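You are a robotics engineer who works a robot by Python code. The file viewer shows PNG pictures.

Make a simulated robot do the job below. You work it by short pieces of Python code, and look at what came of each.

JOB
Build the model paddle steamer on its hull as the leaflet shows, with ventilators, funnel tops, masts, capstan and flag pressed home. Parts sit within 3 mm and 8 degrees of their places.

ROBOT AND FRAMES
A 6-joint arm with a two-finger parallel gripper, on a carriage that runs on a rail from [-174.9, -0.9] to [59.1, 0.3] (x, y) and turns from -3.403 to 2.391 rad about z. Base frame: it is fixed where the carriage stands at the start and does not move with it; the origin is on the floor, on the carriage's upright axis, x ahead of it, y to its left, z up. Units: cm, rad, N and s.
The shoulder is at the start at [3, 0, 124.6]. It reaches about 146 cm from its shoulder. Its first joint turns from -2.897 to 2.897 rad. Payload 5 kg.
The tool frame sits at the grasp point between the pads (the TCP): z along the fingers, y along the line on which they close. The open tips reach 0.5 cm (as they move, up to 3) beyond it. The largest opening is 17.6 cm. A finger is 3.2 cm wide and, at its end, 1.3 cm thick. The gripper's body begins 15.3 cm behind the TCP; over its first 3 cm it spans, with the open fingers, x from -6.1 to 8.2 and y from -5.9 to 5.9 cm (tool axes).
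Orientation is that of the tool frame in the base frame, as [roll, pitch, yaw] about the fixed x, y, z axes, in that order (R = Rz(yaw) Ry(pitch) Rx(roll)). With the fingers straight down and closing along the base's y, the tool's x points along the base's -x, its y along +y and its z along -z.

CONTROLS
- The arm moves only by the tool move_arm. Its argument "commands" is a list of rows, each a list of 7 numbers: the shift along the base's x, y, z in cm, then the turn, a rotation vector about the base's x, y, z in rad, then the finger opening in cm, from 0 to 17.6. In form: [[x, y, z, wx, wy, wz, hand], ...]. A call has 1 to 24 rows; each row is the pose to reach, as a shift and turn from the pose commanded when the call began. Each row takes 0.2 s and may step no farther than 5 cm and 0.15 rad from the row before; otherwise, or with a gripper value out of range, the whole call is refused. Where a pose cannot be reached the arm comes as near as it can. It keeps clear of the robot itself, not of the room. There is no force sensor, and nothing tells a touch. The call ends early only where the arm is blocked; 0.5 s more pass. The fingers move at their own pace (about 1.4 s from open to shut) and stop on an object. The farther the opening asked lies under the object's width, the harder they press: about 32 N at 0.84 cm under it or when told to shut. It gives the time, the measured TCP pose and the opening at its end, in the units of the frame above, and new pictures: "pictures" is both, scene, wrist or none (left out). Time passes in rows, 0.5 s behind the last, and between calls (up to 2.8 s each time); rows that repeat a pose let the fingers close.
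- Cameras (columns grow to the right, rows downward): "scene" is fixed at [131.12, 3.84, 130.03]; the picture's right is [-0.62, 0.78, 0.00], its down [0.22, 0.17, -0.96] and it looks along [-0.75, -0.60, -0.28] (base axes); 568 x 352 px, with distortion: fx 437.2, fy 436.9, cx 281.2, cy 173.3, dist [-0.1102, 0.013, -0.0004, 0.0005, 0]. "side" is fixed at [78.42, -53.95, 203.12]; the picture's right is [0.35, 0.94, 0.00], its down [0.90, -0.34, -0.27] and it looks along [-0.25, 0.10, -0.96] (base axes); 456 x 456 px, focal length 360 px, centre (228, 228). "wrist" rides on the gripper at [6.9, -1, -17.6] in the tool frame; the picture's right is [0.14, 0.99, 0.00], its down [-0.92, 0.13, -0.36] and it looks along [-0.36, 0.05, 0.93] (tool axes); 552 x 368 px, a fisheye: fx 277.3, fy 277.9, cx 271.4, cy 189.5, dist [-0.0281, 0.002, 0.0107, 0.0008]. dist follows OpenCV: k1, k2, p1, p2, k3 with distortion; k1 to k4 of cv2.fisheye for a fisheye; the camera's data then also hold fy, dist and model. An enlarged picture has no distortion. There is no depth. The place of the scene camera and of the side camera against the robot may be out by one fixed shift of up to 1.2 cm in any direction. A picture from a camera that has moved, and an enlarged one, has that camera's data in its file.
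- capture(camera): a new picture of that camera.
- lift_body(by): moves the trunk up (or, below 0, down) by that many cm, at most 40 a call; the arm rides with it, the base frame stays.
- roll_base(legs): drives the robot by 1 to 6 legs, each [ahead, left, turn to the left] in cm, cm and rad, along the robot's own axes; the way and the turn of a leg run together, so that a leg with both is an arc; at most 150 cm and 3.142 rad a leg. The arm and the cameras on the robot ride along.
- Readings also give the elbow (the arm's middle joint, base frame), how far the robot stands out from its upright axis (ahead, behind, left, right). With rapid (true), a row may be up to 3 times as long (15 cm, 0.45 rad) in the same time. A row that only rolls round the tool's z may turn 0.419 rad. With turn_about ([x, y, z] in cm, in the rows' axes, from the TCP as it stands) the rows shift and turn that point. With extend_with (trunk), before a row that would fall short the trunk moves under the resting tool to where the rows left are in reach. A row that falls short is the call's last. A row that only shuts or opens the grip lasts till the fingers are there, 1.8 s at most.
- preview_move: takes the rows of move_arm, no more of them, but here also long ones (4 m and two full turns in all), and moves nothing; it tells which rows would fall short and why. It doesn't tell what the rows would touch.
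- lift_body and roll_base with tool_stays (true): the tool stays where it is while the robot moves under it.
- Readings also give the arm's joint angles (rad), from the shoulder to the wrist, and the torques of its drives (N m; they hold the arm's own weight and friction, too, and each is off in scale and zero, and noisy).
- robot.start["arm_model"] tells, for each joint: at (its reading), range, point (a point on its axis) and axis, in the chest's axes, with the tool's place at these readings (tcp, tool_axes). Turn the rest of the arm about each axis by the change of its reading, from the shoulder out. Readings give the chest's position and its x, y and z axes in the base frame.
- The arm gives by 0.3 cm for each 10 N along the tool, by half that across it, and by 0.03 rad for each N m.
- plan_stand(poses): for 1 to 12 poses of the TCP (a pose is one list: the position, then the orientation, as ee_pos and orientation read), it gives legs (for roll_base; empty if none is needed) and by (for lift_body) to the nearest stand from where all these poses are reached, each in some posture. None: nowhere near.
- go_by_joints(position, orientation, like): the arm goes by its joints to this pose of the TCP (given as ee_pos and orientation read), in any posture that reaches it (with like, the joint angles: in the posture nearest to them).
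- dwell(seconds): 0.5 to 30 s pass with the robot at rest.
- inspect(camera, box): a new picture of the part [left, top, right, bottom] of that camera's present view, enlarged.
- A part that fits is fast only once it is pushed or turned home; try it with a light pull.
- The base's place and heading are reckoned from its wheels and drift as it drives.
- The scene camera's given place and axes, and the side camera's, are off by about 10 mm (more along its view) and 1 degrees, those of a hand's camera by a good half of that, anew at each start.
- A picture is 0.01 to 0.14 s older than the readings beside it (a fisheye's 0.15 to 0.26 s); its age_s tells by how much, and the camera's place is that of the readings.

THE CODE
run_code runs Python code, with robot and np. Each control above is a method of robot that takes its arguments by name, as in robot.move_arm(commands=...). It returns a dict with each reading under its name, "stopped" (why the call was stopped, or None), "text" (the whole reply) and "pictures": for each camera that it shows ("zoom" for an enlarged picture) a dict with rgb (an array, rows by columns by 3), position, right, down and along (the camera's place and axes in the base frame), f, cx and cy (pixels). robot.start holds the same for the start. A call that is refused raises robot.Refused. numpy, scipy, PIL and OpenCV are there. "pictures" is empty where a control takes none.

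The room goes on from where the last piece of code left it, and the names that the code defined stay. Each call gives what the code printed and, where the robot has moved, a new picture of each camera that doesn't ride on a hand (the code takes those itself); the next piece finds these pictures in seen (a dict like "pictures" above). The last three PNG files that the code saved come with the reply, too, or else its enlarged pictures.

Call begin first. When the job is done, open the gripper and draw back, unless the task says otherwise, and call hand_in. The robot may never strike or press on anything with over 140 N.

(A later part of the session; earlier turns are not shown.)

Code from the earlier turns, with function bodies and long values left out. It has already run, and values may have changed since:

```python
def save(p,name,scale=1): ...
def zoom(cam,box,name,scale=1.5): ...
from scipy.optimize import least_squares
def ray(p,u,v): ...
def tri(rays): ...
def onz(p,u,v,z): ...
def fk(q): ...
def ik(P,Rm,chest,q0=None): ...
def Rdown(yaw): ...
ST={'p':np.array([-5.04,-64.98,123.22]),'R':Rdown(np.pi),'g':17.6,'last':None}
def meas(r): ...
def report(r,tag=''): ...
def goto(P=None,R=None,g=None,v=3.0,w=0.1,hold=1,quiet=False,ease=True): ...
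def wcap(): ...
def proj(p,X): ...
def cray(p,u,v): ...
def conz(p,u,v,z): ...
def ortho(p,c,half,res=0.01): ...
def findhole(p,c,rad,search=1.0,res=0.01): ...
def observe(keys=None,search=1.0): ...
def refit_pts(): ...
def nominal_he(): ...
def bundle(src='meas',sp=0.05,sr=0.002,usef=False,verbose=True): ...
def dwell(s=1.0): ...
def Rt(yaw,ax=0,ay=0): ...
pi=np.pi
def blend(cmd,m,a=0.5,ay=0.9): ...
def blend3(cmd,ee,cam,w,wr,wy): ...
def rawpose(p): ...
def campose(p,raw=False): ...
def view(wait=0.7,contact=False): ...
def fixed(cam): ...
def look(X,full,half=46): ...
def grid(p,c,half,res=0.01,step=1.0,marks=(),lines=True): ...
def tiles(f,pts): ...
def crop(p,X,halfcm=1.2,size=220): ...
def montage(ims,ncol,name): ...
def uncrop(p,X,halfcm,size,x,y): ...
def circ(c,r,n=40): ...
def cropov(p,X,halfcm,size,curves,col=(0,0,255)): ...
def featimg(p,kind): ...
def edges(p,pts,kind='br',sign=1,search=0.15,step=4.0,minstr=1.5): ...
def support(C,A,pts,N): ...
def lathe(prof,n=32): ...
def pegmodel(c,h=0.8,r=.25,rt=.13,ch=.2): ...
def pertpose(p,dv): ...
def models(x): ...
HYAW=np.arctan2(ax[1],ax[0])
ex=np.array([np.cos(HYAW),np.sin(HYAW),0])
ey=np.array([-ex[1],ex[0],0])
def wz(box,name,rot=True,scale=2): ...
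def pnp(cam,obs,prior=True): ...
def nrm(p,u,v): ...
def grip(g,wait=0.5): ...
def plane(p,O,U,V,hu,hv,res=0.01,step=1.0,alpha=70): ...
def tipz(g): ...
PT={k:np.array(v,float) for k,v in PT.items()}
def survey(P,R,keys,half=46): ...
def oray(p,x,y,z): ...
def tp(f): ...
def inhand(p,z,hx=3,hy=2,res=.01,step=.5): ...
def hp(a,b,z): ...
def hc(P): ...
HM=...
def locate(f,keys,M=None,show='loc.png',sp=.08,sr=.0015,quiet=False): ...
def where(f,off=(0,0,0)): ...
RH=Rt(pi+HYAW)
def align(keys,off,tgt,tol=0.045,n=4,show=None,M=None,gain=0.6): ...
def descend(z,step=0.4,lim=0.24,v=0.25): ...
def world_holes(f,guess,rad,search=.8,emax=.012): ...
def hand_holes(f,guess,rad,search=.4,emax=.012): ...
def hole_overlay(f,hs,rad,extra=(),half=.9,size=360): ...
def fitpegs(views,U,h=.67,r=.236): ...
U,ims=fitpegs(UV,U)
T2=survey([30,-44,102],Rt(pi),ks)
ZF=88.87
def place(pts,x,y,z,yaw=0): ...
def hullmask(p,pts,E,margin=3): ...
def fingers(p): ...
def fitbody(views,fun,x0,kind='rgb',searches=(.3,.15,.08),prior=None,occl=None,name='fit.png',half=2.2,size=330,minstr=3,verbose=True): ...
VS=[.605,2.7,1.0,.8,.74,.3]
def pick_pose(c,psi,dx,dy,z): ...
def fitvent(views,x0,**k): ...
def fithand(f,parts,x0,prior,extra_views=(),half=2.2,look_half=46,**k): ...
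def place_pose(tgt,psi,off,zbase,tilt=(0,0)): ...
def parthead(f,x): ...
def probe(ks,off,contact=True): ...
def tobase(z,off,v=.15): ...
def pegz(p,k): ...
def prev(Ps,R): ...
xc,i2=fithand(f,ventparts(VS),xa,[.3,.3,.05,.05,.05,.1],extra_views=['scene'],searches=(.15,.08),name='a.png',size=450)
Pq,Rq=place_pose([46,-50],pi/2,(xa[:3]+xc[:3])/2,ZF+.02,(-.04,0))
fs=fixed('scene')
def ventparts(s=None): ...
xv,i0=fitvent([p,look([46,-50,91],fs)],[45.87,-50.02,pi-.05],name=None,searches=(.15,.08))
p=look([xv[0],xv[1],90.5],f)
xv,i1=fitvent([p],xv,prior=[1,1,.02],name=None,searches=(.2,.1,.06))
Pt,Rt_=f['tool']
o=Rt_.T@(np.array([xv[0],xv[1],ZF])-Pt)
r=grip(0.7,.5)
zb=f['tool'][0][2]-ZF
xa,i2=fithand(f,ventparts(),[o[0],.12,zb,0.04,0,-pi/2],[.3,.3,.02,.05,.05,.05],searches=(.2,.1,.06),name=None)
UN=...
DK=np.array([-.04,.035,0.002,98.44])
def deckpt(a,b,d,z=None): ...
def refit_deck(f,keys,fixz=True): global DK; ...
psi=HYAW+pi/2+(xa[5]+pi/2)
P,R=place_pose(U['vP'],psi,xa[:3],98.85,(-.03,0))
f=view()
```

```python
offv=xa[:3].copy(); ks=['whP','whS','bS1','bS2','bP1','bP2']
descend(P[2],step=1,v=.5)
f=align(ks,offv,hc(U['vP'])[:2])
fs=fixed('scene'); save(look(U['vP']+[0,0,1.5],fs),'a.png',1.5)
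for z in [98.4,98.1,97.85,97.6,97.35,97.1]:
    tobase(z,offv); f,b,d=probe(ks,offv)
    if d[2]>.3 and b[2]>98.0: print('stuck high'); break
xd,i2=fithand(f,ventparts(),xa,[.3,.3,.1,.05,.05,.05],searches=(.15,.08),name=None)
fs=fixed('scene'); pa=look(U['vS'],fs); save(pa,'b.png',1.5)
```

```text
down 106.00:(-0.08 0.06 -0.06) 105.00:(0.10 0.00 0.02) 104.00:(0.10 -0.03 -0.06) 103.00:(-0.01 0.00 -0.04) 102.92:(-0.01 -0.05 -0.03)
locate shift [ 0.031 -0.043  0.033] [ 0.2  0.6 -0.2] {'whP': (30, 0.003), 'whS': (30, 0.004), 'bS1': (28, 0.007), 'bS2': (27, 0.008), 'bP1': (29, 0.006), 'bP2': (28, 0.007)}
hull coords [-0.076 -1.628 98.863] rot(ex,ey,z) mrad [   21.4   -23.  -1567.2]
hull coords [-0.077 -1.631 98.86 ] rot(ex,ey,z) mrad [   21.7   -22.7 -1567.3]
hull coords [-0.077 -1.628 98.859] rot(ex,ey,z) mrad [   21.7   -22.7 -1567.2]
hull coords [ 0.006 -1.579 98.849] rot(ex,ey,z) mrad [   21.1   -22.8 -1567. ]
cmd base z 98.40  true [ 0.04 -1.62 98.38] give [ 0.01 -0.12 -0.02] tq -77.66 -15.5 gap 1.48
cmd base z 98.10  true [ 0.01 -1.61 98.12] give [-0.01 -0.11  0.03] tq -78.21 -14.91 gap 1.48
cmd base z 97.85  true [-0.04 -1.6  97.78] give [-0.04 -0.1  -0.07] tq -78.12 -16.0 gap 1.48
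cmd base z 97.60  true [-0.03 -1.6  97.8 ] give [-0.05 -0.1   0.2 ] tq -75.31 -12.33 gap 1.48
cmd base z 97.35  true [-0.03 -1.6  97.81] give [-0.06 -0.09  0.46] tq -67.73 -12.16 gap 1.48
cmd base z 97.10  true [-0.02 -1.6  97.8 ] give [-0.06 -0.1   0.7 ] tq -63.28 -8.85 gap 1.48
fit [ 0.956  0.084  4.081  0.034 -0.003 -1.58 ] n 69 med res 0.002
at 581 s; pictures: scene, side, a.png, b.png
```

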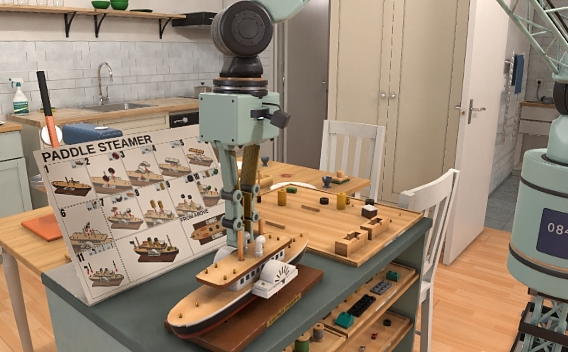

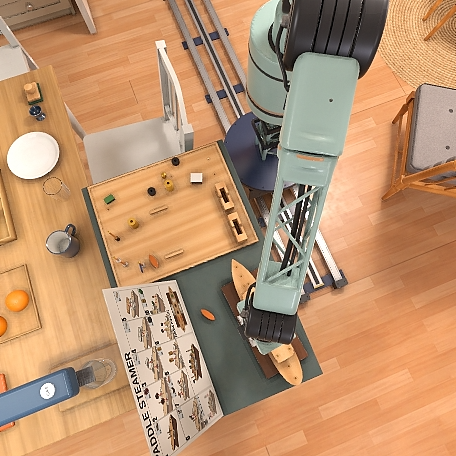

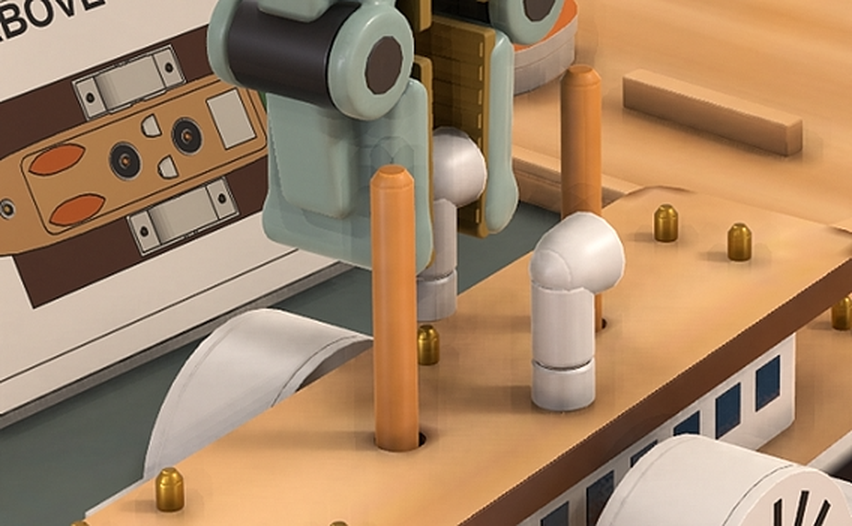

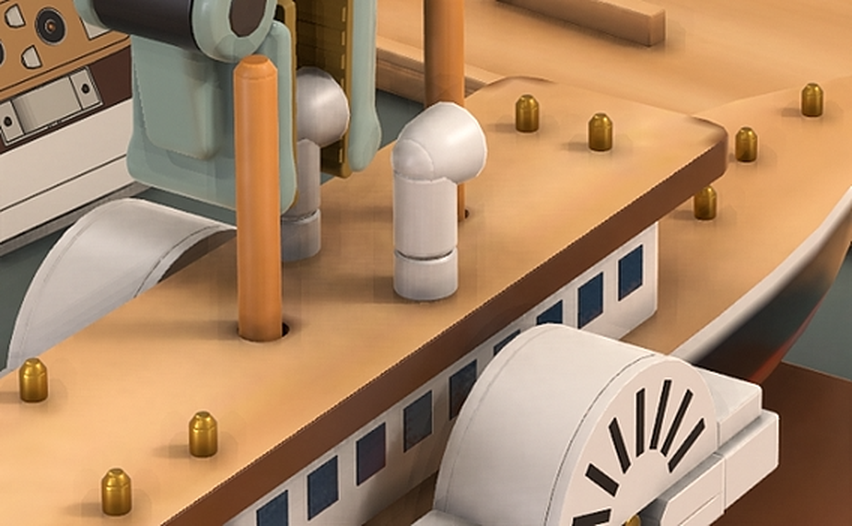

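```python
kh=['h1','h2','fm','mm','fl']
tobase(97.7,offv); tobase(98.08,offv); f,b,d=probe(kh,offv)
fs=fixed('scene'); pb=look(U['vS'],fs)
for p in (pa,pb): print({k:float(pegz(p,k)) for k in ['whP','whS','bP1','bS1']})
tobase(97.6,offv); tobase(97.75,offv); f,b,d=probe(kh,offv)
grip(2.4,.5); goto(ST['p']+[0,0,2.5],v=.6); goto(ST['p']+[0,0,7],v=1.5)
f=view(); locate(f,['h1','h2','mm','fl','fm'],show=None); refit_deck(f,['whP','whS','bS1','bS2','bP1','bP2'],fixz=False)
fs=fixed('scene'); ims=[]
for k in ['vP','vS']:
    vs=[look(U[k]+[0,0,1],f),look(U[k]+[0,0,1],fs)]
    x,im=fitbody(vs,lambda x:[place(m,x[0],x[1],x[2],x[3]) for m in ventparts(VS)],[U[k][0],U[k][1],97.76,pi+HYAW],name=None,searches=(.15,.08)); print(hc(x[:3]),np.degrees(x[3]-HYAW)); ims+=im
montage(ims,4,'a.png')
```

```text
cmd base z 98.08  true [ 0.01 -1.6  98.01] give [-0.04 -0.09 -0.07] tq -77.69 -14.43 gap 1.48
{'whP': 0.031, 'whS': 0.03, 'bP1': 0.016, 'bS1': 0.018}
{'whP': 0.041, 'whS': 0.036, 'bP1': 0.048, 'bS1': 0.033}
cmd base z 97.75  true [ 0.02 -1.61 97.8 ] give [-0.02 -0.1   0.05] tq -77.32 -15.69 gap 1.48
 t 588.3 pos [ 81.58 -45.83 104.43] err [-0.07 -0.15  0.11] rot [ 0. -2. -1.] gap 2.34 stop None
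 t 590.0 pos [ 81.79 -45.67 111.36] err [0.14 0.01 0.04] rot [ 0. -2. -1.] gap 2.34 stop None
locate shift [ 0.015 -0.114 -0.057] [-0.8 -0.1  0.4] {'h1': (19, 0.005), 'h2': (19, 0.008), 'mm': (19, 0.006), 'fl': (18, 0.004), 'fm': (19, 0.005)}
deck [-0.002  0.009  0.012 98.432] res 0.006 ['whP', 'whS', 'bS1', 'bS2', 'bP1', 'bP2']
fit [ 81.821 -44.761  97.783   3.252] n 194 med res 0.015
[ 0.081 -1.57  97.783] 179.99926450616687
fit [ 81.47  -41.546  97.84    3.272] n 176 med res 0.013
[ 0.086  1.664 97.84 ] 181.1326449774624
at 591 s; pictures: scene, side, a.png
```

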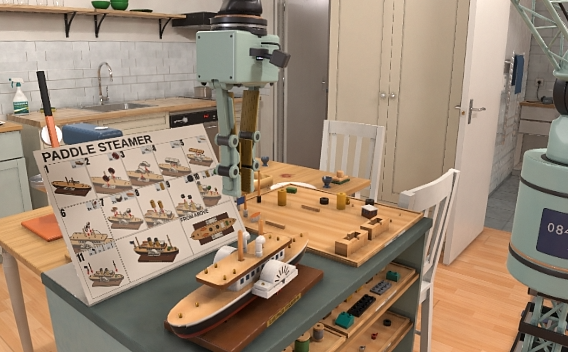

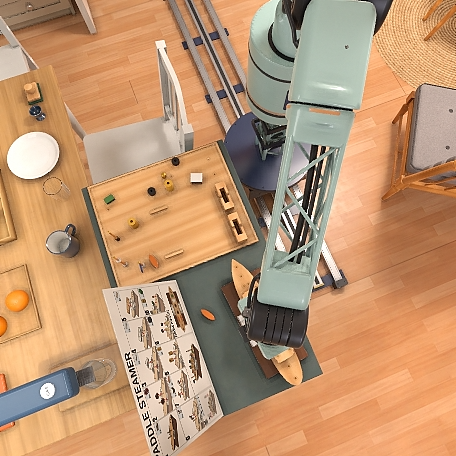

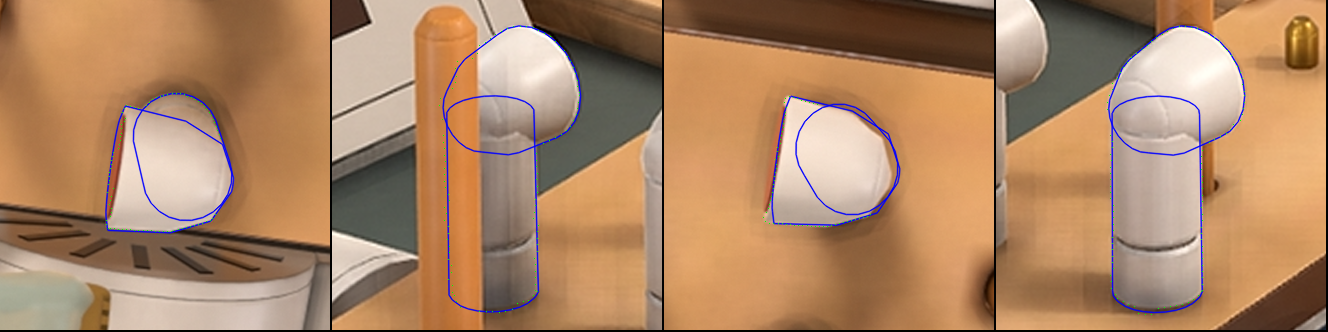

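```python
c=U['vP']+[0,0,0.3]
montage([crop(pa,c,2.2,550),crop(pb,c,2.2,550)],2,'a.png')
```

```text
at 591 s; pictures: a.png
```

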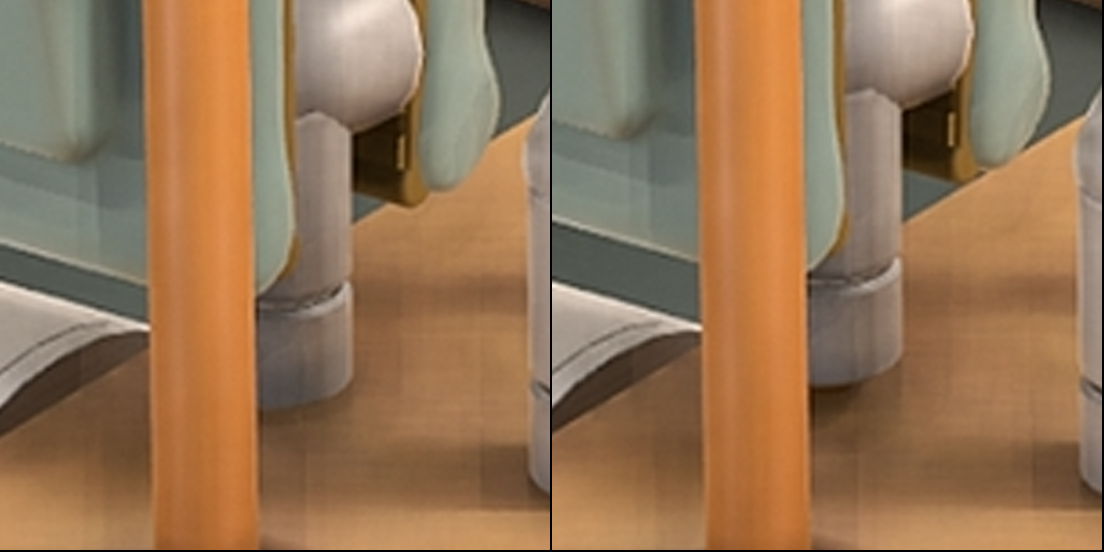

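```python
def avgprobe(ks,off):
    return probe(ks,off)
P,R=place_pose(U['vP'],psi,offv,97.78,(-.03,0)); goto(P+[0,0,4.5]+.06*ey,R,v=1.5); descend(P[2],step=1.1,v=.5)
f=view(); locate(f,ks,show=None); where(f,offv)
grip(1.75,0); r=grip(1.3,.5); r=grip(0.5,.5); report(r)
f=view(); locate(f,ks,show=None); xd,i2=fithand(f,ventparts(),xa,[.3,.3,.1,.05,.05,.05],searches=(.15,.08),name='b.png'); where(f,xd[:3]); parthead(f,xd)
def deckz():
    fs=fixed('scene'); p=look(U['vS'],fs); print('deck lift',{k:float(pegz(p,k)) for k in ['whP','whS','bP1','bS1']}); return p
pics=[deckz()]
for z in [97.5,97.1]: tobase(z,offv); probe(ks,offv)
dwell(2); probe(ks,offv); pics.append(deckz())
tobase(97.75,offv)
for z in [97.9,98.0,98.1,98.25]:
    tobase(z,offv); probe(kh,offv); pics.append(deckz())
tobase(97.75,offv); probe(ks,offv)
montage([crop(p,U['vP']+[0,0,.3],2,360) for p in pics],3,'a.png')
```

```text
t 592.2 pos [ 81.51 -45.82 106.35] err [-0.12 -0.11 -0.  ] rot [ 2. -1.  1.] gap 2.34 stop None
down 105.25:(-0.00 -0.09 0.09) 104.15:(-0.01 -0.03 0.05) 103.05:(0.03 -0.10 0.13) 101.95:(-0.10 -0.02 0.09) 101.85:(-0.11 -0.09 0.06)
locate shift [ 0.041 -0.064 -0.02 ] [0.6 0.9 0.3] {'whP': (32, 0.005), 'whS': (32, 0.005), 'bS1': (30, 0.006), 'bS2': (28, 0.008), 'bP1': (31, 0.006), 'bP2': (29, 0.006)}
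hull coords [-0.024 -1.662 97.762] rot(ex,ey,z) mrad [   24.1   -23.6 -1566.6]
 t 600.9 pos [ 81.51 -45.8  101.92] err [-0.12 -0.09  0.07] rot [-3.  1. -0.] gap 1.49 stop None
locate shift [ 0.08  -0.078 -0.026] [0.2 0.7 0.3] {'whP': (32, 0.004), 'whS': (32, 0.006), 'bS1': (30, 0.007), 'bS2': (28, 0.006), 'bP1': (31, 0.004), 'bP2': (29, 0.006)}
fit [ 1.04   0.112  4.079  0.024  0.    -1.566] n 71 med res 0.001
hull coords [ 0.012 -1.608 97.747] rot(ex,ey,z) mrad [   21.9   -23.3 -1566.5]
part heading rel. hull (deg) 179.9 lean ex,ey (deg) [-0.2  0. ]
deck lift {'whP': 0.042, 'whS': 0.043, 'bP1': 0.047, 'bS1': 0.037}
cmd base z 97.50  true [ 0.01 -1.69 97.74] give [-0.01 -0.17  0.24] tq -72.38 -13.92 gap 1.49
cmd base z 97.10  true [ 0.01 -1.69 97.75] give [-0.   -0.17  0.64] tq -65.68 -11.74 gap 1.49
cmd base z 97.10  true [ 0.01 -1.69 97.75] give [-0.   -0.16  0.65] tq -65.59 -11.22 gap 1.49
deck lift {'whP': 0.04, 'whS': 0.046, 'bP1': 0.044, 'bS1': 0.035}
cmd base z 97.90  true [ 0.04 -1.63 97.9 ] give [ 0.01 -0.08 -0.  ] tq -77.75 -15.12 gap 1.49
deck lift {'whP': 0.026, 'whS': 0.024, 'bP1': 0.042, 'bS1': 0.028}
cmd base z 98.00  true [ 0.05 -1.63 98.01] give [ 0.03 -0.09  0.01] tq -78.76 -14.49 gap 1.49
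deck lift {'whP': 0.024, 'whS': 0.023, 'bP1': 0.039, 'bS1': 0.026}
cmd base z 98.10  true [ 0.05 -1.64 98.1 ] give [ 0.02 -0.11 -0.  ] tq -78.88 -15.76 gap 1.49
deck lift {'whP': 0.024, 'whS': 0.025, 'bP1': 0.038, 'bS1': 0.024}
cmd base z 98.25  true [-0.01 -1.62 98.23] give [-0.04 -0.08 -0.02] tq -77.75 -15.46 gap 1.49
deck lift {'whP': 0.023, 'whS': 0.019, 'bP1': 0.046, 'bS1': 0.029}
cmd base z 97.75  true [ 0.01 -1.65 97.8 ] give [-0.01 -0.13  0.05] tq -77.21 -15.59 gap 1.49
at 615 s; pictures: scene, side, b.png, a.png
```

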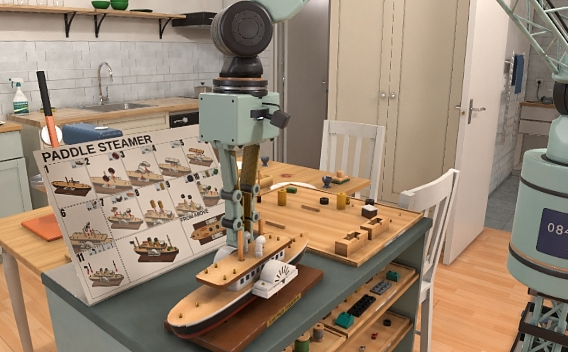

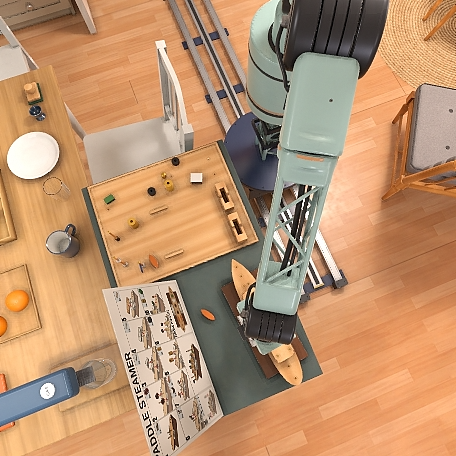

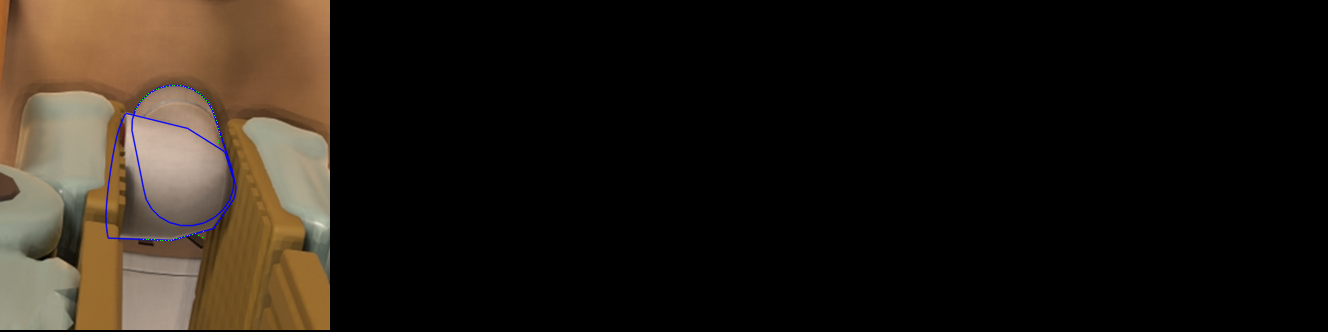

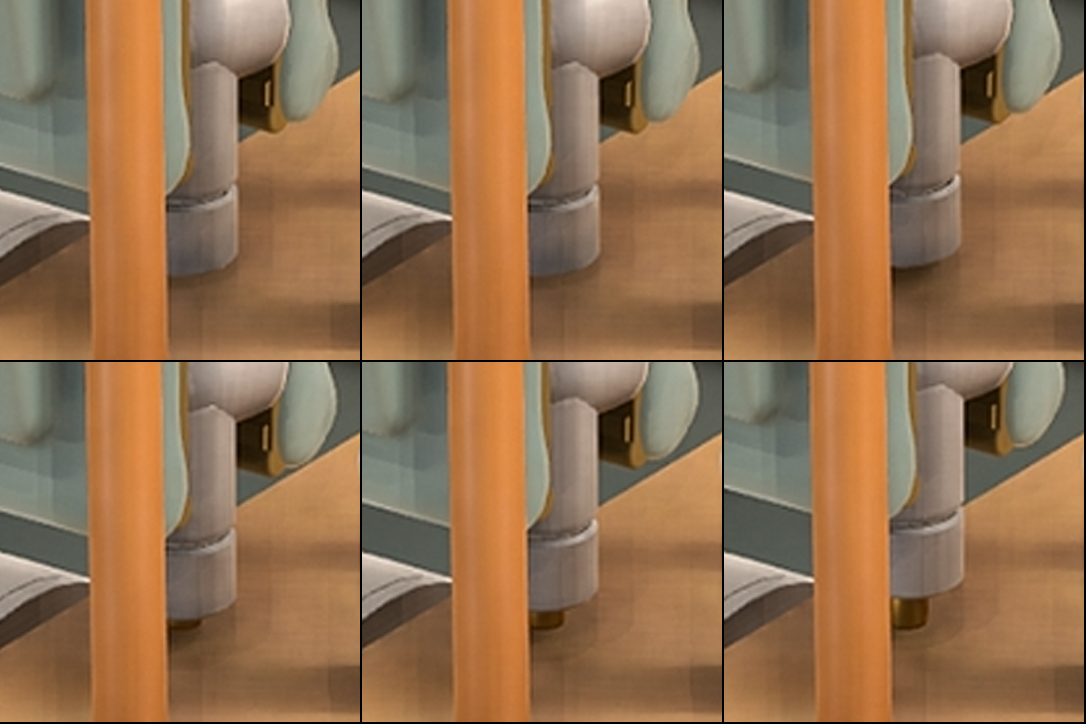

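```python
offv=xd[:3].copy(); goto(ST['p']-.04*ey,quiet=True)
for z in [97.3,96.9,96.6,96.35]:
    tobase(z,offv); f,b,d=probe(ks,offv)
    xe,i2=fithand(f,ventparts(),xd,[.3,.3,.2,.05,.05,.05],searches=(.15,.08),name=None)
pics=[deckz()]
tobase(97.7,offv,v=.3)
for z in [97.9,98.05]:
    tobase(z,offv); probe(kh,offv); pics.append(deckz())
tobase(97.72,offv); probe(ks,offv)
montage([crop(p,U['vP']+[0,0,.3],2,360) for p in pics],3,'a.png')
```

```text
cmd base z 97.30  true [ 0.02 -1.61 97.75] give [-0.   -0.12  0.45] tq -66.87 -9.65 gap 1.49
fit [ 1.04   0.105  4.073  0.026  0.002 -1.564] n 72 med res 0.001
cmd base z 96.90  true [ 0.02 -1.61 97.74] give [ 0.   -0.14  0.84] tq -60.91 -8.91 gap 1.49
fit [ 1.042  0.103  4.074  0.025  0.004 -1.563] n 72 med res 0.001
cmd base z 96.60  true [ 0.03 -1.62 97.69] give [ 0.01 -0.15  1.08] tq -54.75 -7.79 gap 1.49
fit [ 1.043  0.102  4.061  0.026  0.008 -1.566] n 72 med res 0.002
cmd base z 96.35  true [ 0.04 -1.61 97.43] give [ 0.   -0.13  1.08] tq -54.1 -6.33 gap 1.49
fit [ 0.977  0.12   4.033  0.027  0.017 -1.566] n 68 med res 0.002
deck lift {'whP': 0.019, 'whS': 0.021, 'bP1': 0.04, 'bS1': 0.03}
cmd base z 97.90  true [-0.02 -1.64 97.94] give [-0.05 -0.15  0.03] tq -79.38 -14.78 gap 1.49
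deck lift {'whP': 0.318, 'whS': 0.302, 'bP1': 0.341, 'bS1': 0.111}
cmd base z 98.05  true [ 0.01 -1.64 98.03] give [-0.02 -0.15 -0.02] tq -79.31 -14.41 gap 1.49
deck lift {'whP': 0.308, 'whS': 0.382, 'bP1': 0.008, 'bS1': 0.195}
cmd base z 97.72  true [ 0.03 -1.62 97.4 ] give [ 0.04 -0.14 -0.32] tq -78.89 -15.64 gap 1.49
at 626 s; pictures: scene, side, a.png
```

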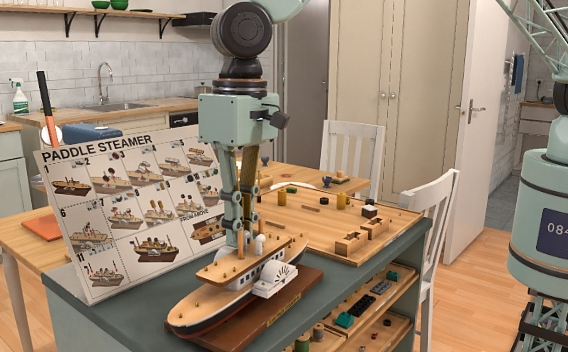

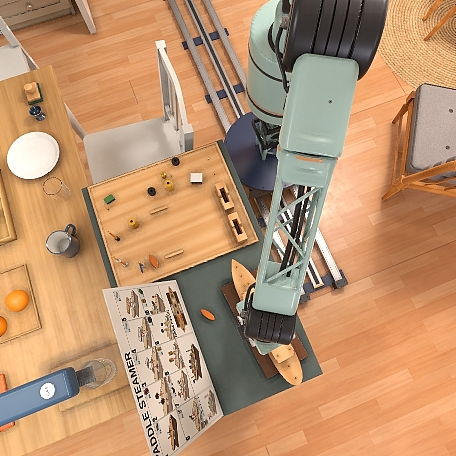

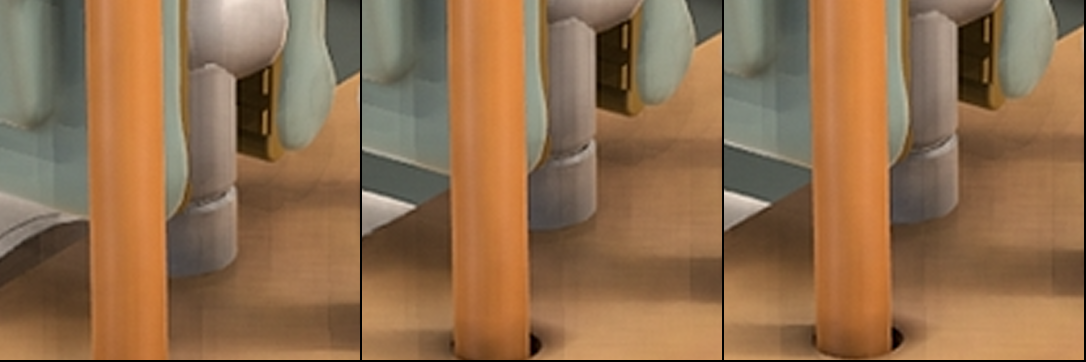

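```python
tobase(97.3,offv); probe(kh,offv); deckz(); tobase(97.4,offv)
grip(2.4,.5); goto(ST['p']+[0,0,2.5],v=.6); goto(ST['p']+[0,0,7],v=1.5); deckz()
off1=np.array([.95,-.14,4.1])
P,R=place_pose(U['vS'],pi+HYAW+pi/2,off1,97.78,(.03,0))
goto([P[0],P[1],111.5],R,2.6); goto(P+[0,0,5],v=1.5)
f=view(); locate(f,['h1','h2','mm','fl','fm'],show=None); refit_deck(f,['whP','whS','bS1','bS2','bP1','bP2'],fixz=False); where(f,off1); print(hc(U['vS']))
f=align(['whP','whS','bP1','bP2','bS2'],off1,hc(U['vS'])[:2],tol=.07)
descend(P[2],step=1.25,v=.5)
f=view(); locate(f,['whP','whS','bP1','bP2','bS2'],show=None); where(f,off1); save(look(U['vS']+[0,0,1],f),'a.png')
```

```text
cmd base z 97.30  true [-0.02 -1.6  97.41] give [-0.04 -0.1   0.12] tq -74.91 -12.52 gap 1.49
deck lift {'whP': 0.046, 'whS': 0.049, 'bP1': 0.059, 'bS1': 0.049}
 t 631.2 pos [ 81.59 -45.85 104.  ] err [-0.05 -0.1   0.03] rot [-4. -0. -3.] gap 2.35 stop None
 t 633.2 pos [ 81.62 -45.8  111.02] err [-0.02 -0.05  0.05] rot [-4. -0. -3.] gap 2.35 stop None
deck lift {'whP': 0.039, 'whS': 0.04, 'bP1': 0.072, 'bS1': 0.053}
 t 640.8 pos [ 81.06 -40.77 111.49] err [ 0.06 -0.07 -0.01] rot [3. 1. 2.] gap 2.65 stop None
 t 642.5 pos [ 81.12 -40.75 106.94] err [ 0.12 -0.05  0.07] rot [ 1. -0. -3.] gap 2.65 stop None
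locate shift [ 0.044 -0.007 -0.046] [ 0.4 -0.4  0.6] {'h1': (21, 0.008), 'h2': (21, 0.008), 'mm': (21, 0.004), 'fl': (20, 0.004), 'fm': (20, 0.005)}
deck [-0.039  0.013  0.006 98.445] res 0.005 ['whP', 'whS', 'bS1', 'bS2', 'bP1', 'bP2']
hull coords [  0.03    1.598 102.766] rot(ex,ey,z) mrad [ -23.3  -25.1 1570.4]
[-0.049  1.613 98.445]
locate shift [ 0.057 -0.001 -0.043] [-0.1  0.7  0.7] {'whP': (25, 0.005), 'whS': (25, 0.004), 'bP1': (25, 0.006), 'bP2': (25, 0.006), 'bS2': (25, 0.006)}
hull coords [  0.038   1.598 102.772] rot(ex,ey,z) mrad [ -22.6  -23.9 1570.4]
hull coords [ -0.049   1.547 102.777] rot(ex,ey,z) mrad [ -23.   -24.4 1570.4]
down 105.62:(-0.03 0.14 0.07) 104.37:(-0.01 0.00 0.10) 103.12:(0.09 -0.09 0.09) 101.87:(-0.06 -0.10 0.10)
locate shift [-0.009  0.02   0.018] [-0.2  0.7  0.3] {'whP': (30, 0.007), 'whS': (31, 0.005), 'bP1': (31, 0.006), 'bP2': (30, 0.004), 'bS2': (30, 0.008)}
hull coords [-0.108  1.588 97.852] rot(ex,ey,z) mrad [ -23.1  -25.3 1570.3]
at 650 s; pictures: scene, side, a.png
```

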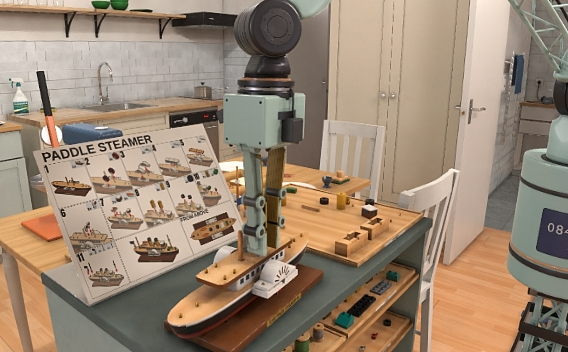

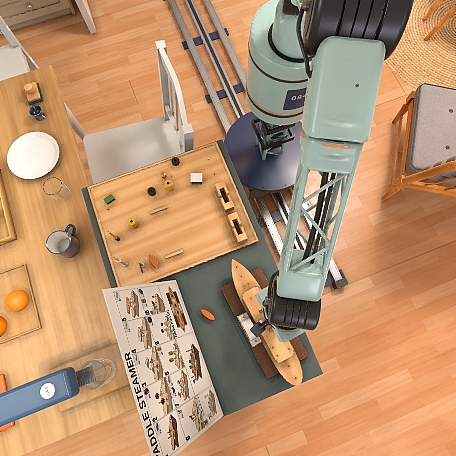

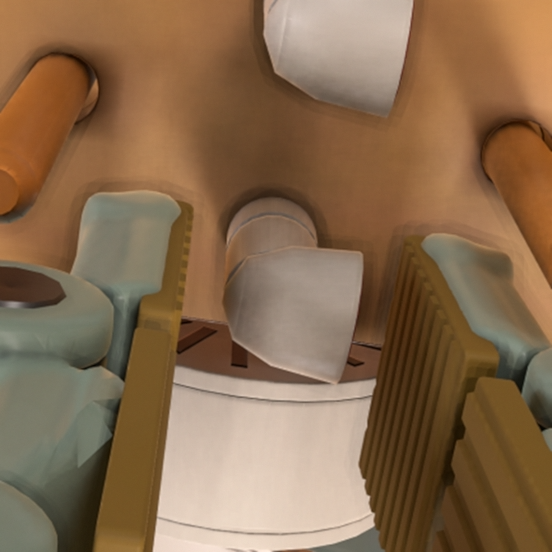

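```python
goto(ST['p']+.04*ex,quiet=True); grip(1.75,0); r=grip(1.3,.5); r=grip(0.5,.5); report(r)
kd=['whP','whS','bP1','bP2','bS2']
f,b,d=probe(kd,off1); off1[2]+=b[2]-97.76
def deckz(keys=('whP','whS','bP1','bS1')):
    fs=fixed('scene'); p=look(U['vS'],fs); print('deck lift',{k:float(pegz(p,k)) for k in keys}); return p
pics=[deckz()]
tobase(98.0,off1); probe(kh,off1); pics.append(deckz())
for z in [97.7,97.2,96.9,96.65]:
    tobase(z,off1); f,b,d=probe(kh,off1)
off1[2]+=b[2]-97.76
tobase(97.7,off1,v=.3); tobase(98.0,off1); probe(kh,off1); pics.append(deckz())
tobase(97.65,off1); tobase(97.75,off1); probe(kh,off1); pics.append(deckz())
montage([crop(p,U['vS']+[0,0,.3],2,280) for p in pics],4,'a.png')
```

```text
t 653.6 pos [ 81.07 -40.69 101.85] err [ 0.08  0.   -0.02] rot [2. 2. 0.] gap 1.49 stop None
cmd base z 97.78  true [-0.    1.64 97.75] give [ 0.04  0.02 -0.03] tq -75.8 -14.18 gap 1.49
deck lift {'whP': 0.047, 'whS': 0.027, 'bP1': 0.027, 'bS1': 0.018}
cmd base z 98.00  true [-0.01  1.61 97.97] give [ 0.02 -0.02 -0.03] tq -77.11 -14.02 gap 1.49
deck lift {'whP': 0.31, 'whS': 0.221, 'bP1': 0.262, 'bS1': 0.268}
cmd base z 97.70  true [-0.01  1.61 97.75] give [ 0.03 -0.01  0.05] tq -76.84 -14.9 gap 1.49
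cmd base z 97.20  true [-0.01  1.61 97.74] give [ 0.03 -0.01  0.54] tq -64.12 -12.11 gap 1.49
cmd base z 96.90  true [-0.01  1.59 97.74] give [ 0.03 -0.02  0.83] tq -58.93 -9.19 gap 1.49
cmd base z 96.65  true [-0.01  1.57 97.73] give [ 0.02 -0.03  1.08] tq -53.86 -8.08 gap 1.49
cmd base z 98.00  true [-0.02  1.58 97.91] give [ 0.02 -0.05 -0.09] tq -76.31 -14.53 gap 1.49
deck lift {'whP': 0.017, 'whS': 0.143, 'bP1': 0.155, 'bS1': 0.206}
cmd base z 97.75  true [-0.09  1.6  97.76] give [-0.06 -0.03  0.01] tq -75.4 -13.03 gap 1.49
deck lift {'whP': 0.065, 'whS': 0.035, 'bP1': 0.015, 'bS1': 0.008}
at 665 s; pictures: scene, side, a.png
```

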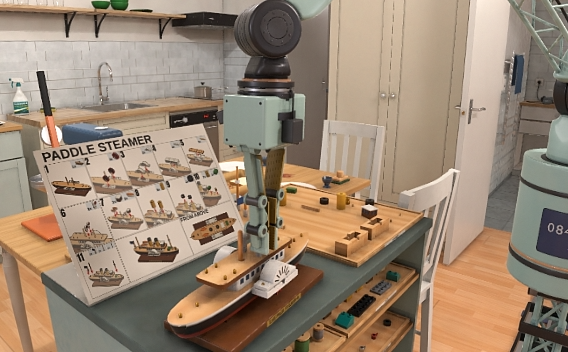

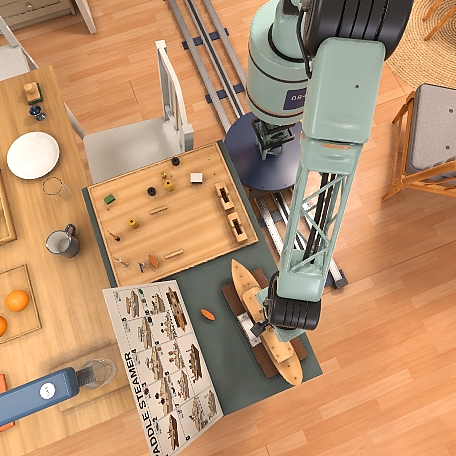

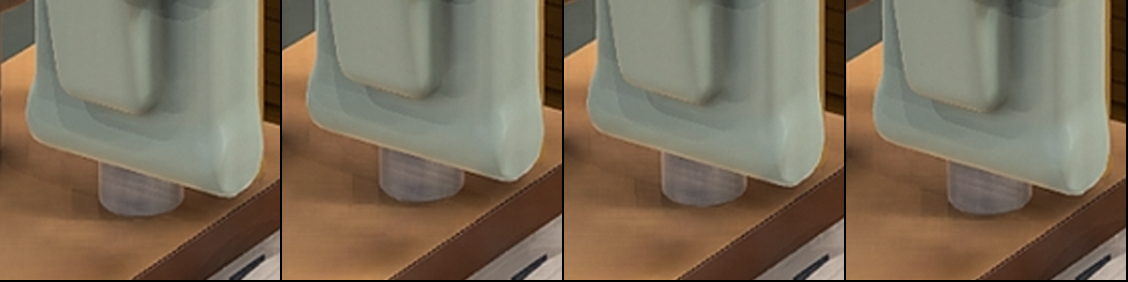

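```python
grip(2.4,.5); goto(ST['p']+[0,0,2.5],v=.6); goto(ST['p']+[0,0,7],v=1.5); deckz()
goto([78,-50,111],Rt(pi),8)
Ta=survey([80,-57,104],Rt(pi),['boat2']); Tb=survey([68,-54,104],Rt(pi),['boat2'])
goto([58,-60,108]); Tc=survey([58.5,-64,104],Rt(pi),['boat1','flag']); Td=survey([44,-60,104],Rt(pi),['boat1','flag','wh'])
Te=survey([37.5,-44.4,102],Rt(pi),['wh'])
fs=fixed('scene'); sb=look(PT['boat1'],fs); sw=look(PT['wh'],fs)
montage([grid(Ta['boat2'],[73,-59,89.3],3.2,.0125),grid(Tc['boat1'],[52,-68.7,90.2],3.2,.0125),grid(Te['wh'],[30.5,-46.4,91.6],3.2,.0125)],3,'a.png')
montage([crop(Tb['boat2'],PT['boat2'],3.2,450),crop(Td['boat1'],PT['boat1'],3.2,450),crop(sb,PT['boat1'],3.2,450),crop(T2['wh'],PT['wh'],3.2,450),crop(Td['wh'],PT['wh'],3.2,450),crop(sw,PT['wh'],3.2,450)],3,'b.png')
```

```text
t 668.4 pos [ 81.08 -40.79 104.3 ] err [ 0.09 -0.1  -0.  ] rot [ 1. -0. -1.] gap 2.4 stop None
 t 670.2 pos [ 80.97 -40.83 111.47] err [-0.02 -0.14  0.17] rot [ 1. -2. -1.] gap 2.4 stop None
deck lift {'whP': 0.035, 'whS': 0.038, 'bP1': 0.015, 'bS1': 0.008}
 t 674.3 pos [ 77.92 -50.03 111.07] err [-0.08 -0.03  0.07] rot [ 1. -2. -1.] gap 7.98 stop None
 t 676.0 pos [ 80.05 -57.04 104.  ] err [ 0.05 -0.04  0.  ] rot [ 1. -1.  2.] gap 7.98 stop None
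 t 678.5 pos [ 67.91 -53.96 104.11] err [-0.09  0.04  0.11] rot [-3. -8.  2.] gap 7.98 stop None
 t 681.1 pos [ 57.87 -59.94 108.  ] err [-0.13  0.06  0.  ] rot [ 1. -4.  3.] gap 7.98 stop None
 t 682.0 pos [ 58.36 -64.16 104.01] err [-0.14 -0.16  0.01] rot [-1.  1.  2.] gap 7.98 stop None
 t 684.7 pos [ 44.07 -59.99 104.04] err [0.07 0.01 0.04] rot [-2. -7.  3.] gap 7.98 stop None
 t 687.3 pos [ 37.46 -44.47 102.05] err [-0.04 -0.07  0.05] rot [-7. -2.  3.] gap 7.98 stop None
at 688 s; pictures: scene, side, a.png, b.png
```

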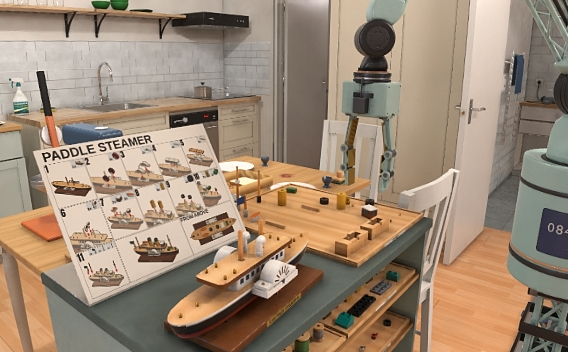

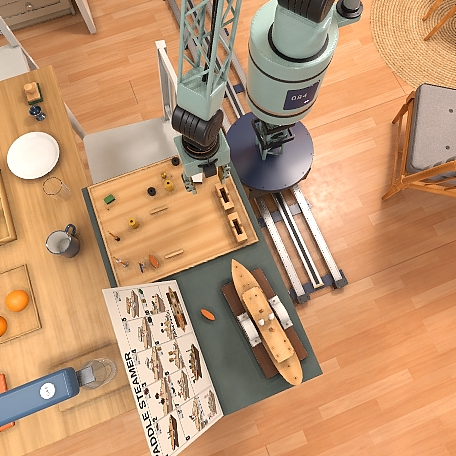

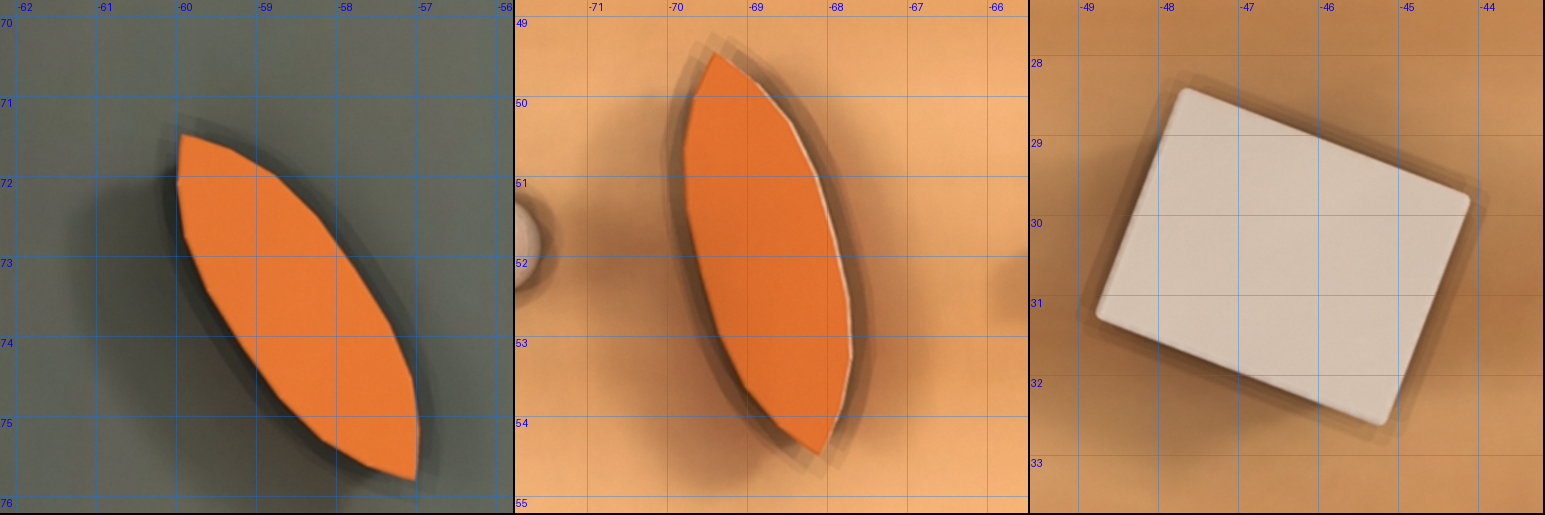

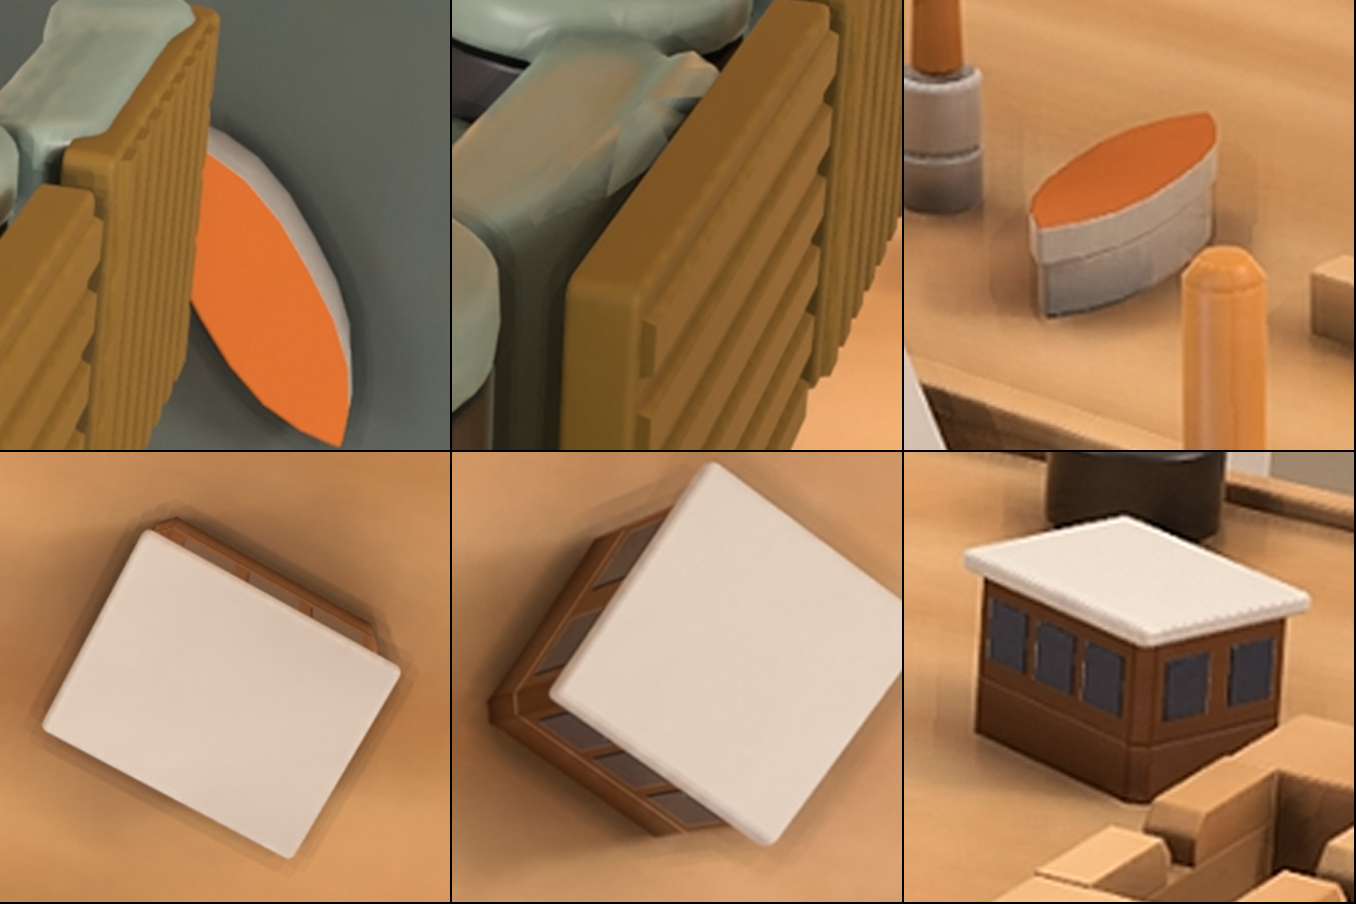

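```python
def boxpts(a,b,z0,z1,ch=0.05):
    return np.array([[sa*(a-ch*i),sb*(b-ch*(1-i)),z] for sa in(1,-1) for sb in (1,-1) for i in (0,1) for z in (z0,z1)],float)
def whparts(s): return [boxpts(s[0],s[1],s[2]-.25,s[2]-.03),boxpts(s[3],s[4],0,s[2]-.25,.15)]
xw,_=fitbody([Te['wh'],Td['wh'],T2['wh'],sw],lambda x:[place(m,x[0],x[1],ZF,x[2]) for m in whparts(x[3:])],[30.52,-46.43,-.37,1.55,1.93,2.6,1.38,1.75],prior=[1,1,1]+[.2]*5,searches=(.25,.12,.06),half=3,name='a.png')
WS=xw[3:]
P,R=pick_pose(xw,pi+xw[2],0,0,97); goto(P+[0,0,3],R,5.2); goto(P,v=1.5)
f=view(); xv,i1=fitbody([look([xw[0],xw[1],90.5],f)],lambda x:[place(m,x[0],x[1],ZF,x[2]) for m in whparts(WS)],xw[:3],searches=(.2,.1,.06),half=3,name=None); assert np.linalg.norm(xv[:2]-xw[:2])<.25
descend(92.9,step=1.1,v=.5,lim=.3)
grip(4.3,0); r=grip(3.35,.6); report(r); f=view(0); zb=f['tool'][0][2]-ZF
xa,i2=fithand(f,whparts(WS),[0,0,zb,0,0,0],[.3,.3,.02,.02,.02,.05],searches=(.2,.1,.06),half=3,name=None)
goto(ST['p']+[0,0,1.5],v=.5); goto(ST['p']+[0,0,6],v=2)
f=view(); xb,i3=fithand(f,whparts(WS),xa,[.3,.3,.02,.02,.02,.05],searches=(.15,.06),half=3,name=None)
montage(i1+i2+i3,3,'b.png')
```

```text
fit [ 30.502 -46.44   -0.37    1.547   1.949   2.736   1.356   1.761] n 600 med res 0.008
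 t 689.6 pos [ 30.37 -46.65 100.01] err [-0.13 -0.21  0.01] rot [-2. -4. -5.] gap 5.18 stop None
 t 690.6 pos [ 30.35 -46.58  97.05] err [-0.15 -0.14  0.05] rot [-2.  1.  0.] gap 5.18 stop None
fit [ 30.41  -46.383  -0.372] n 168 med res 0.007
down 95.90:(-0.10 -0.03 0.03) 94.80:(0.06 -0.22 0.16) 93.70:(-0.03 -0.07 0.06) 92.90:(-0.10 -0.18 0.08)
 t 696.8 pos [ 30.4  -46.61  93.  ] err [-0.1  -0.17  0.1 ] rot [-2.  1.  0.] gap 3.83 stop None
fit [ 0.042 -0.01   4.074 -0.002  0.     0.004] n 90 med res 0.003
 t 698.2 pos [ 30.45 -46.63  94.46] err [-0.05 -0.19  0.06] rot [-2.  1.  0.] gap 3.83 stop None
 t 699.6 pos [ 30.37 -46.55 100.53] err [-0.13 -0.11  0.13] rot [-1.  1.  0.] gap 3.83 stop None
fit [ 0.035 -0.021  4.073  0.007 -0.001  0.009] n 91 med res 0.002
at 700 s; pictures: scene, side, a.png, b.png
```

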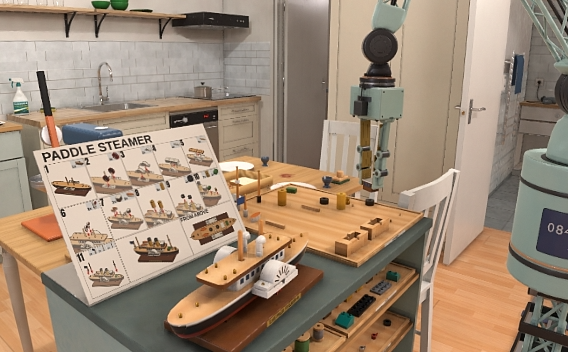

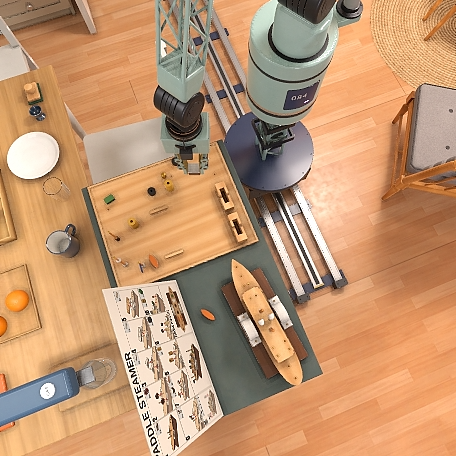

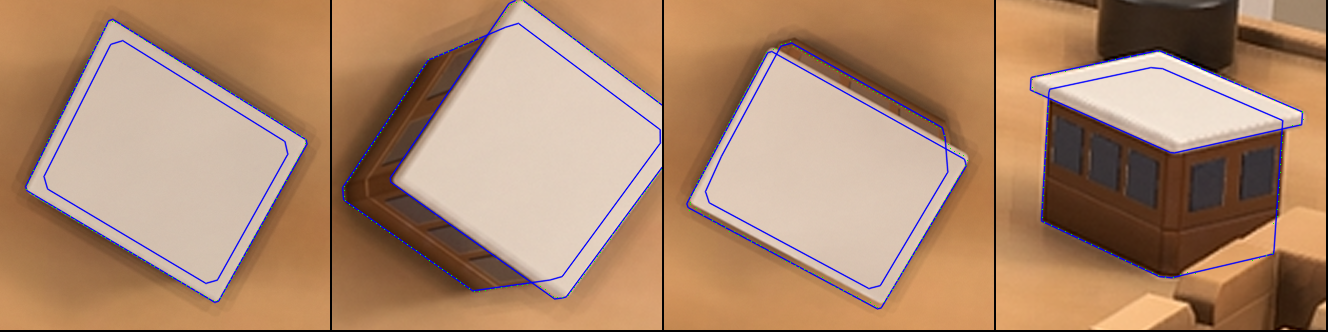

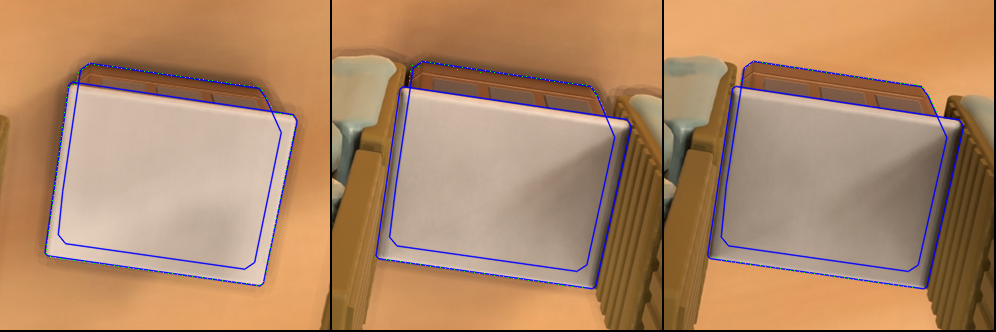

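```python
ST['p']=ST['p']+[-.04,-.07,.05]
ZU=97.76
goto([31,-46,109],v=2.5); goto(hp(-4,6,111),RH)
f=view(); locate(f,['h1','h2','fm','cap'],show=None); refit_deck(f,['whP','whS','bP1','bP2'])
tg=(U['whP']+U['whS'])/2; offw=xb[:3].copy()
P,R=place_pose(tg,pi+HYAW+DK[2]+xb[5],offw,98.8); goto(P+[0,0,8],R); goto(P+[0,0,2],v=1.5); goto(P,v=.5)
kb=['h1','h2','fm','cap']
f=align(kb,offw,hc(tg)[:2],show='loc.png'); parthead(f,xb)
xc,i3=fithand(f,whparts(WS),xb,[.3,.3,.03,.02,.02,.05],extra_views=['scene'],searches=(.12,.06),half=3,name='a.png',size=450)
```

```text
t 701.9 pos [ 30.88 -46.07 109.05] err [-0.12 -0.07  0.05] rot [-2.  1.  0.] gap 3.83 stop None
 t 706.0 pos [ 77.04 -37.53 111.17] err [0.11 0.16 0.17] rot [-2.  2. -7.] gap 3.83 stop None
locate shift [0.06  0.018 0.031] [ 0.  -0.1 -0.4] {'h1': (18, 0.006), 'h2': (18, 0.007), 'fm': (18, 0.005), 'cap': (20, 0.006)}
deck [-0.057 -0.011  0.012 98.442] res 0.003 ['whP', 'whS']
 t 708.2 pos [ 74.2  -44.1  110.88] err [0.02 0.01 0.01] rot [-3. -2.  1.] gap 3.83 stop None
 t 709.8 pos [ 74.16 -44.16 104.83] err [-0.02 -0.05 -0.04] rot [-2. -2.  1.] gap 3.83 stop None
 t 711.3 pos [ 74.18 -44.08 102.84] err [ 0.    0.03 -0.03] rot [-2. -2.  1.] gap 3.83 stop None
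locate shift [ 0.01  -0.002  0.059] [0.2 0.1 0.2] {'h1': (26, 0.007), 'h2': (26, 0.003), 'fm': (24, 0.004), 'cap': (24, 0.009)}
hull coords [-7.514 -0.137 98.829] rot(ex,ey,z) mrad [-2.4 -0.5 21.9]
hull coords [-7.429 -0.081 98.807] rot(ex,ey,z) mrad [-2.7 -0.6 21.2]
hull coords [-7.428 -0.08  98.809] rot(ex,ey,z) mrad [-2.8 -0.6 21.4]
hull coords [-7.43  -0.079 98.827] rot(ex,ey,z) mrad [-2.7 -0.8 21.8]
part heading rel. hull (deg) -179.3 lean ex,ey (deg) [-0.1  0.6]
fit [ 0.021 -0.022  4.097  0.008 -0.004  0.008] n 159 med res 0.009
at 716 s; pictures: scene, side, loc.png, a.png
```

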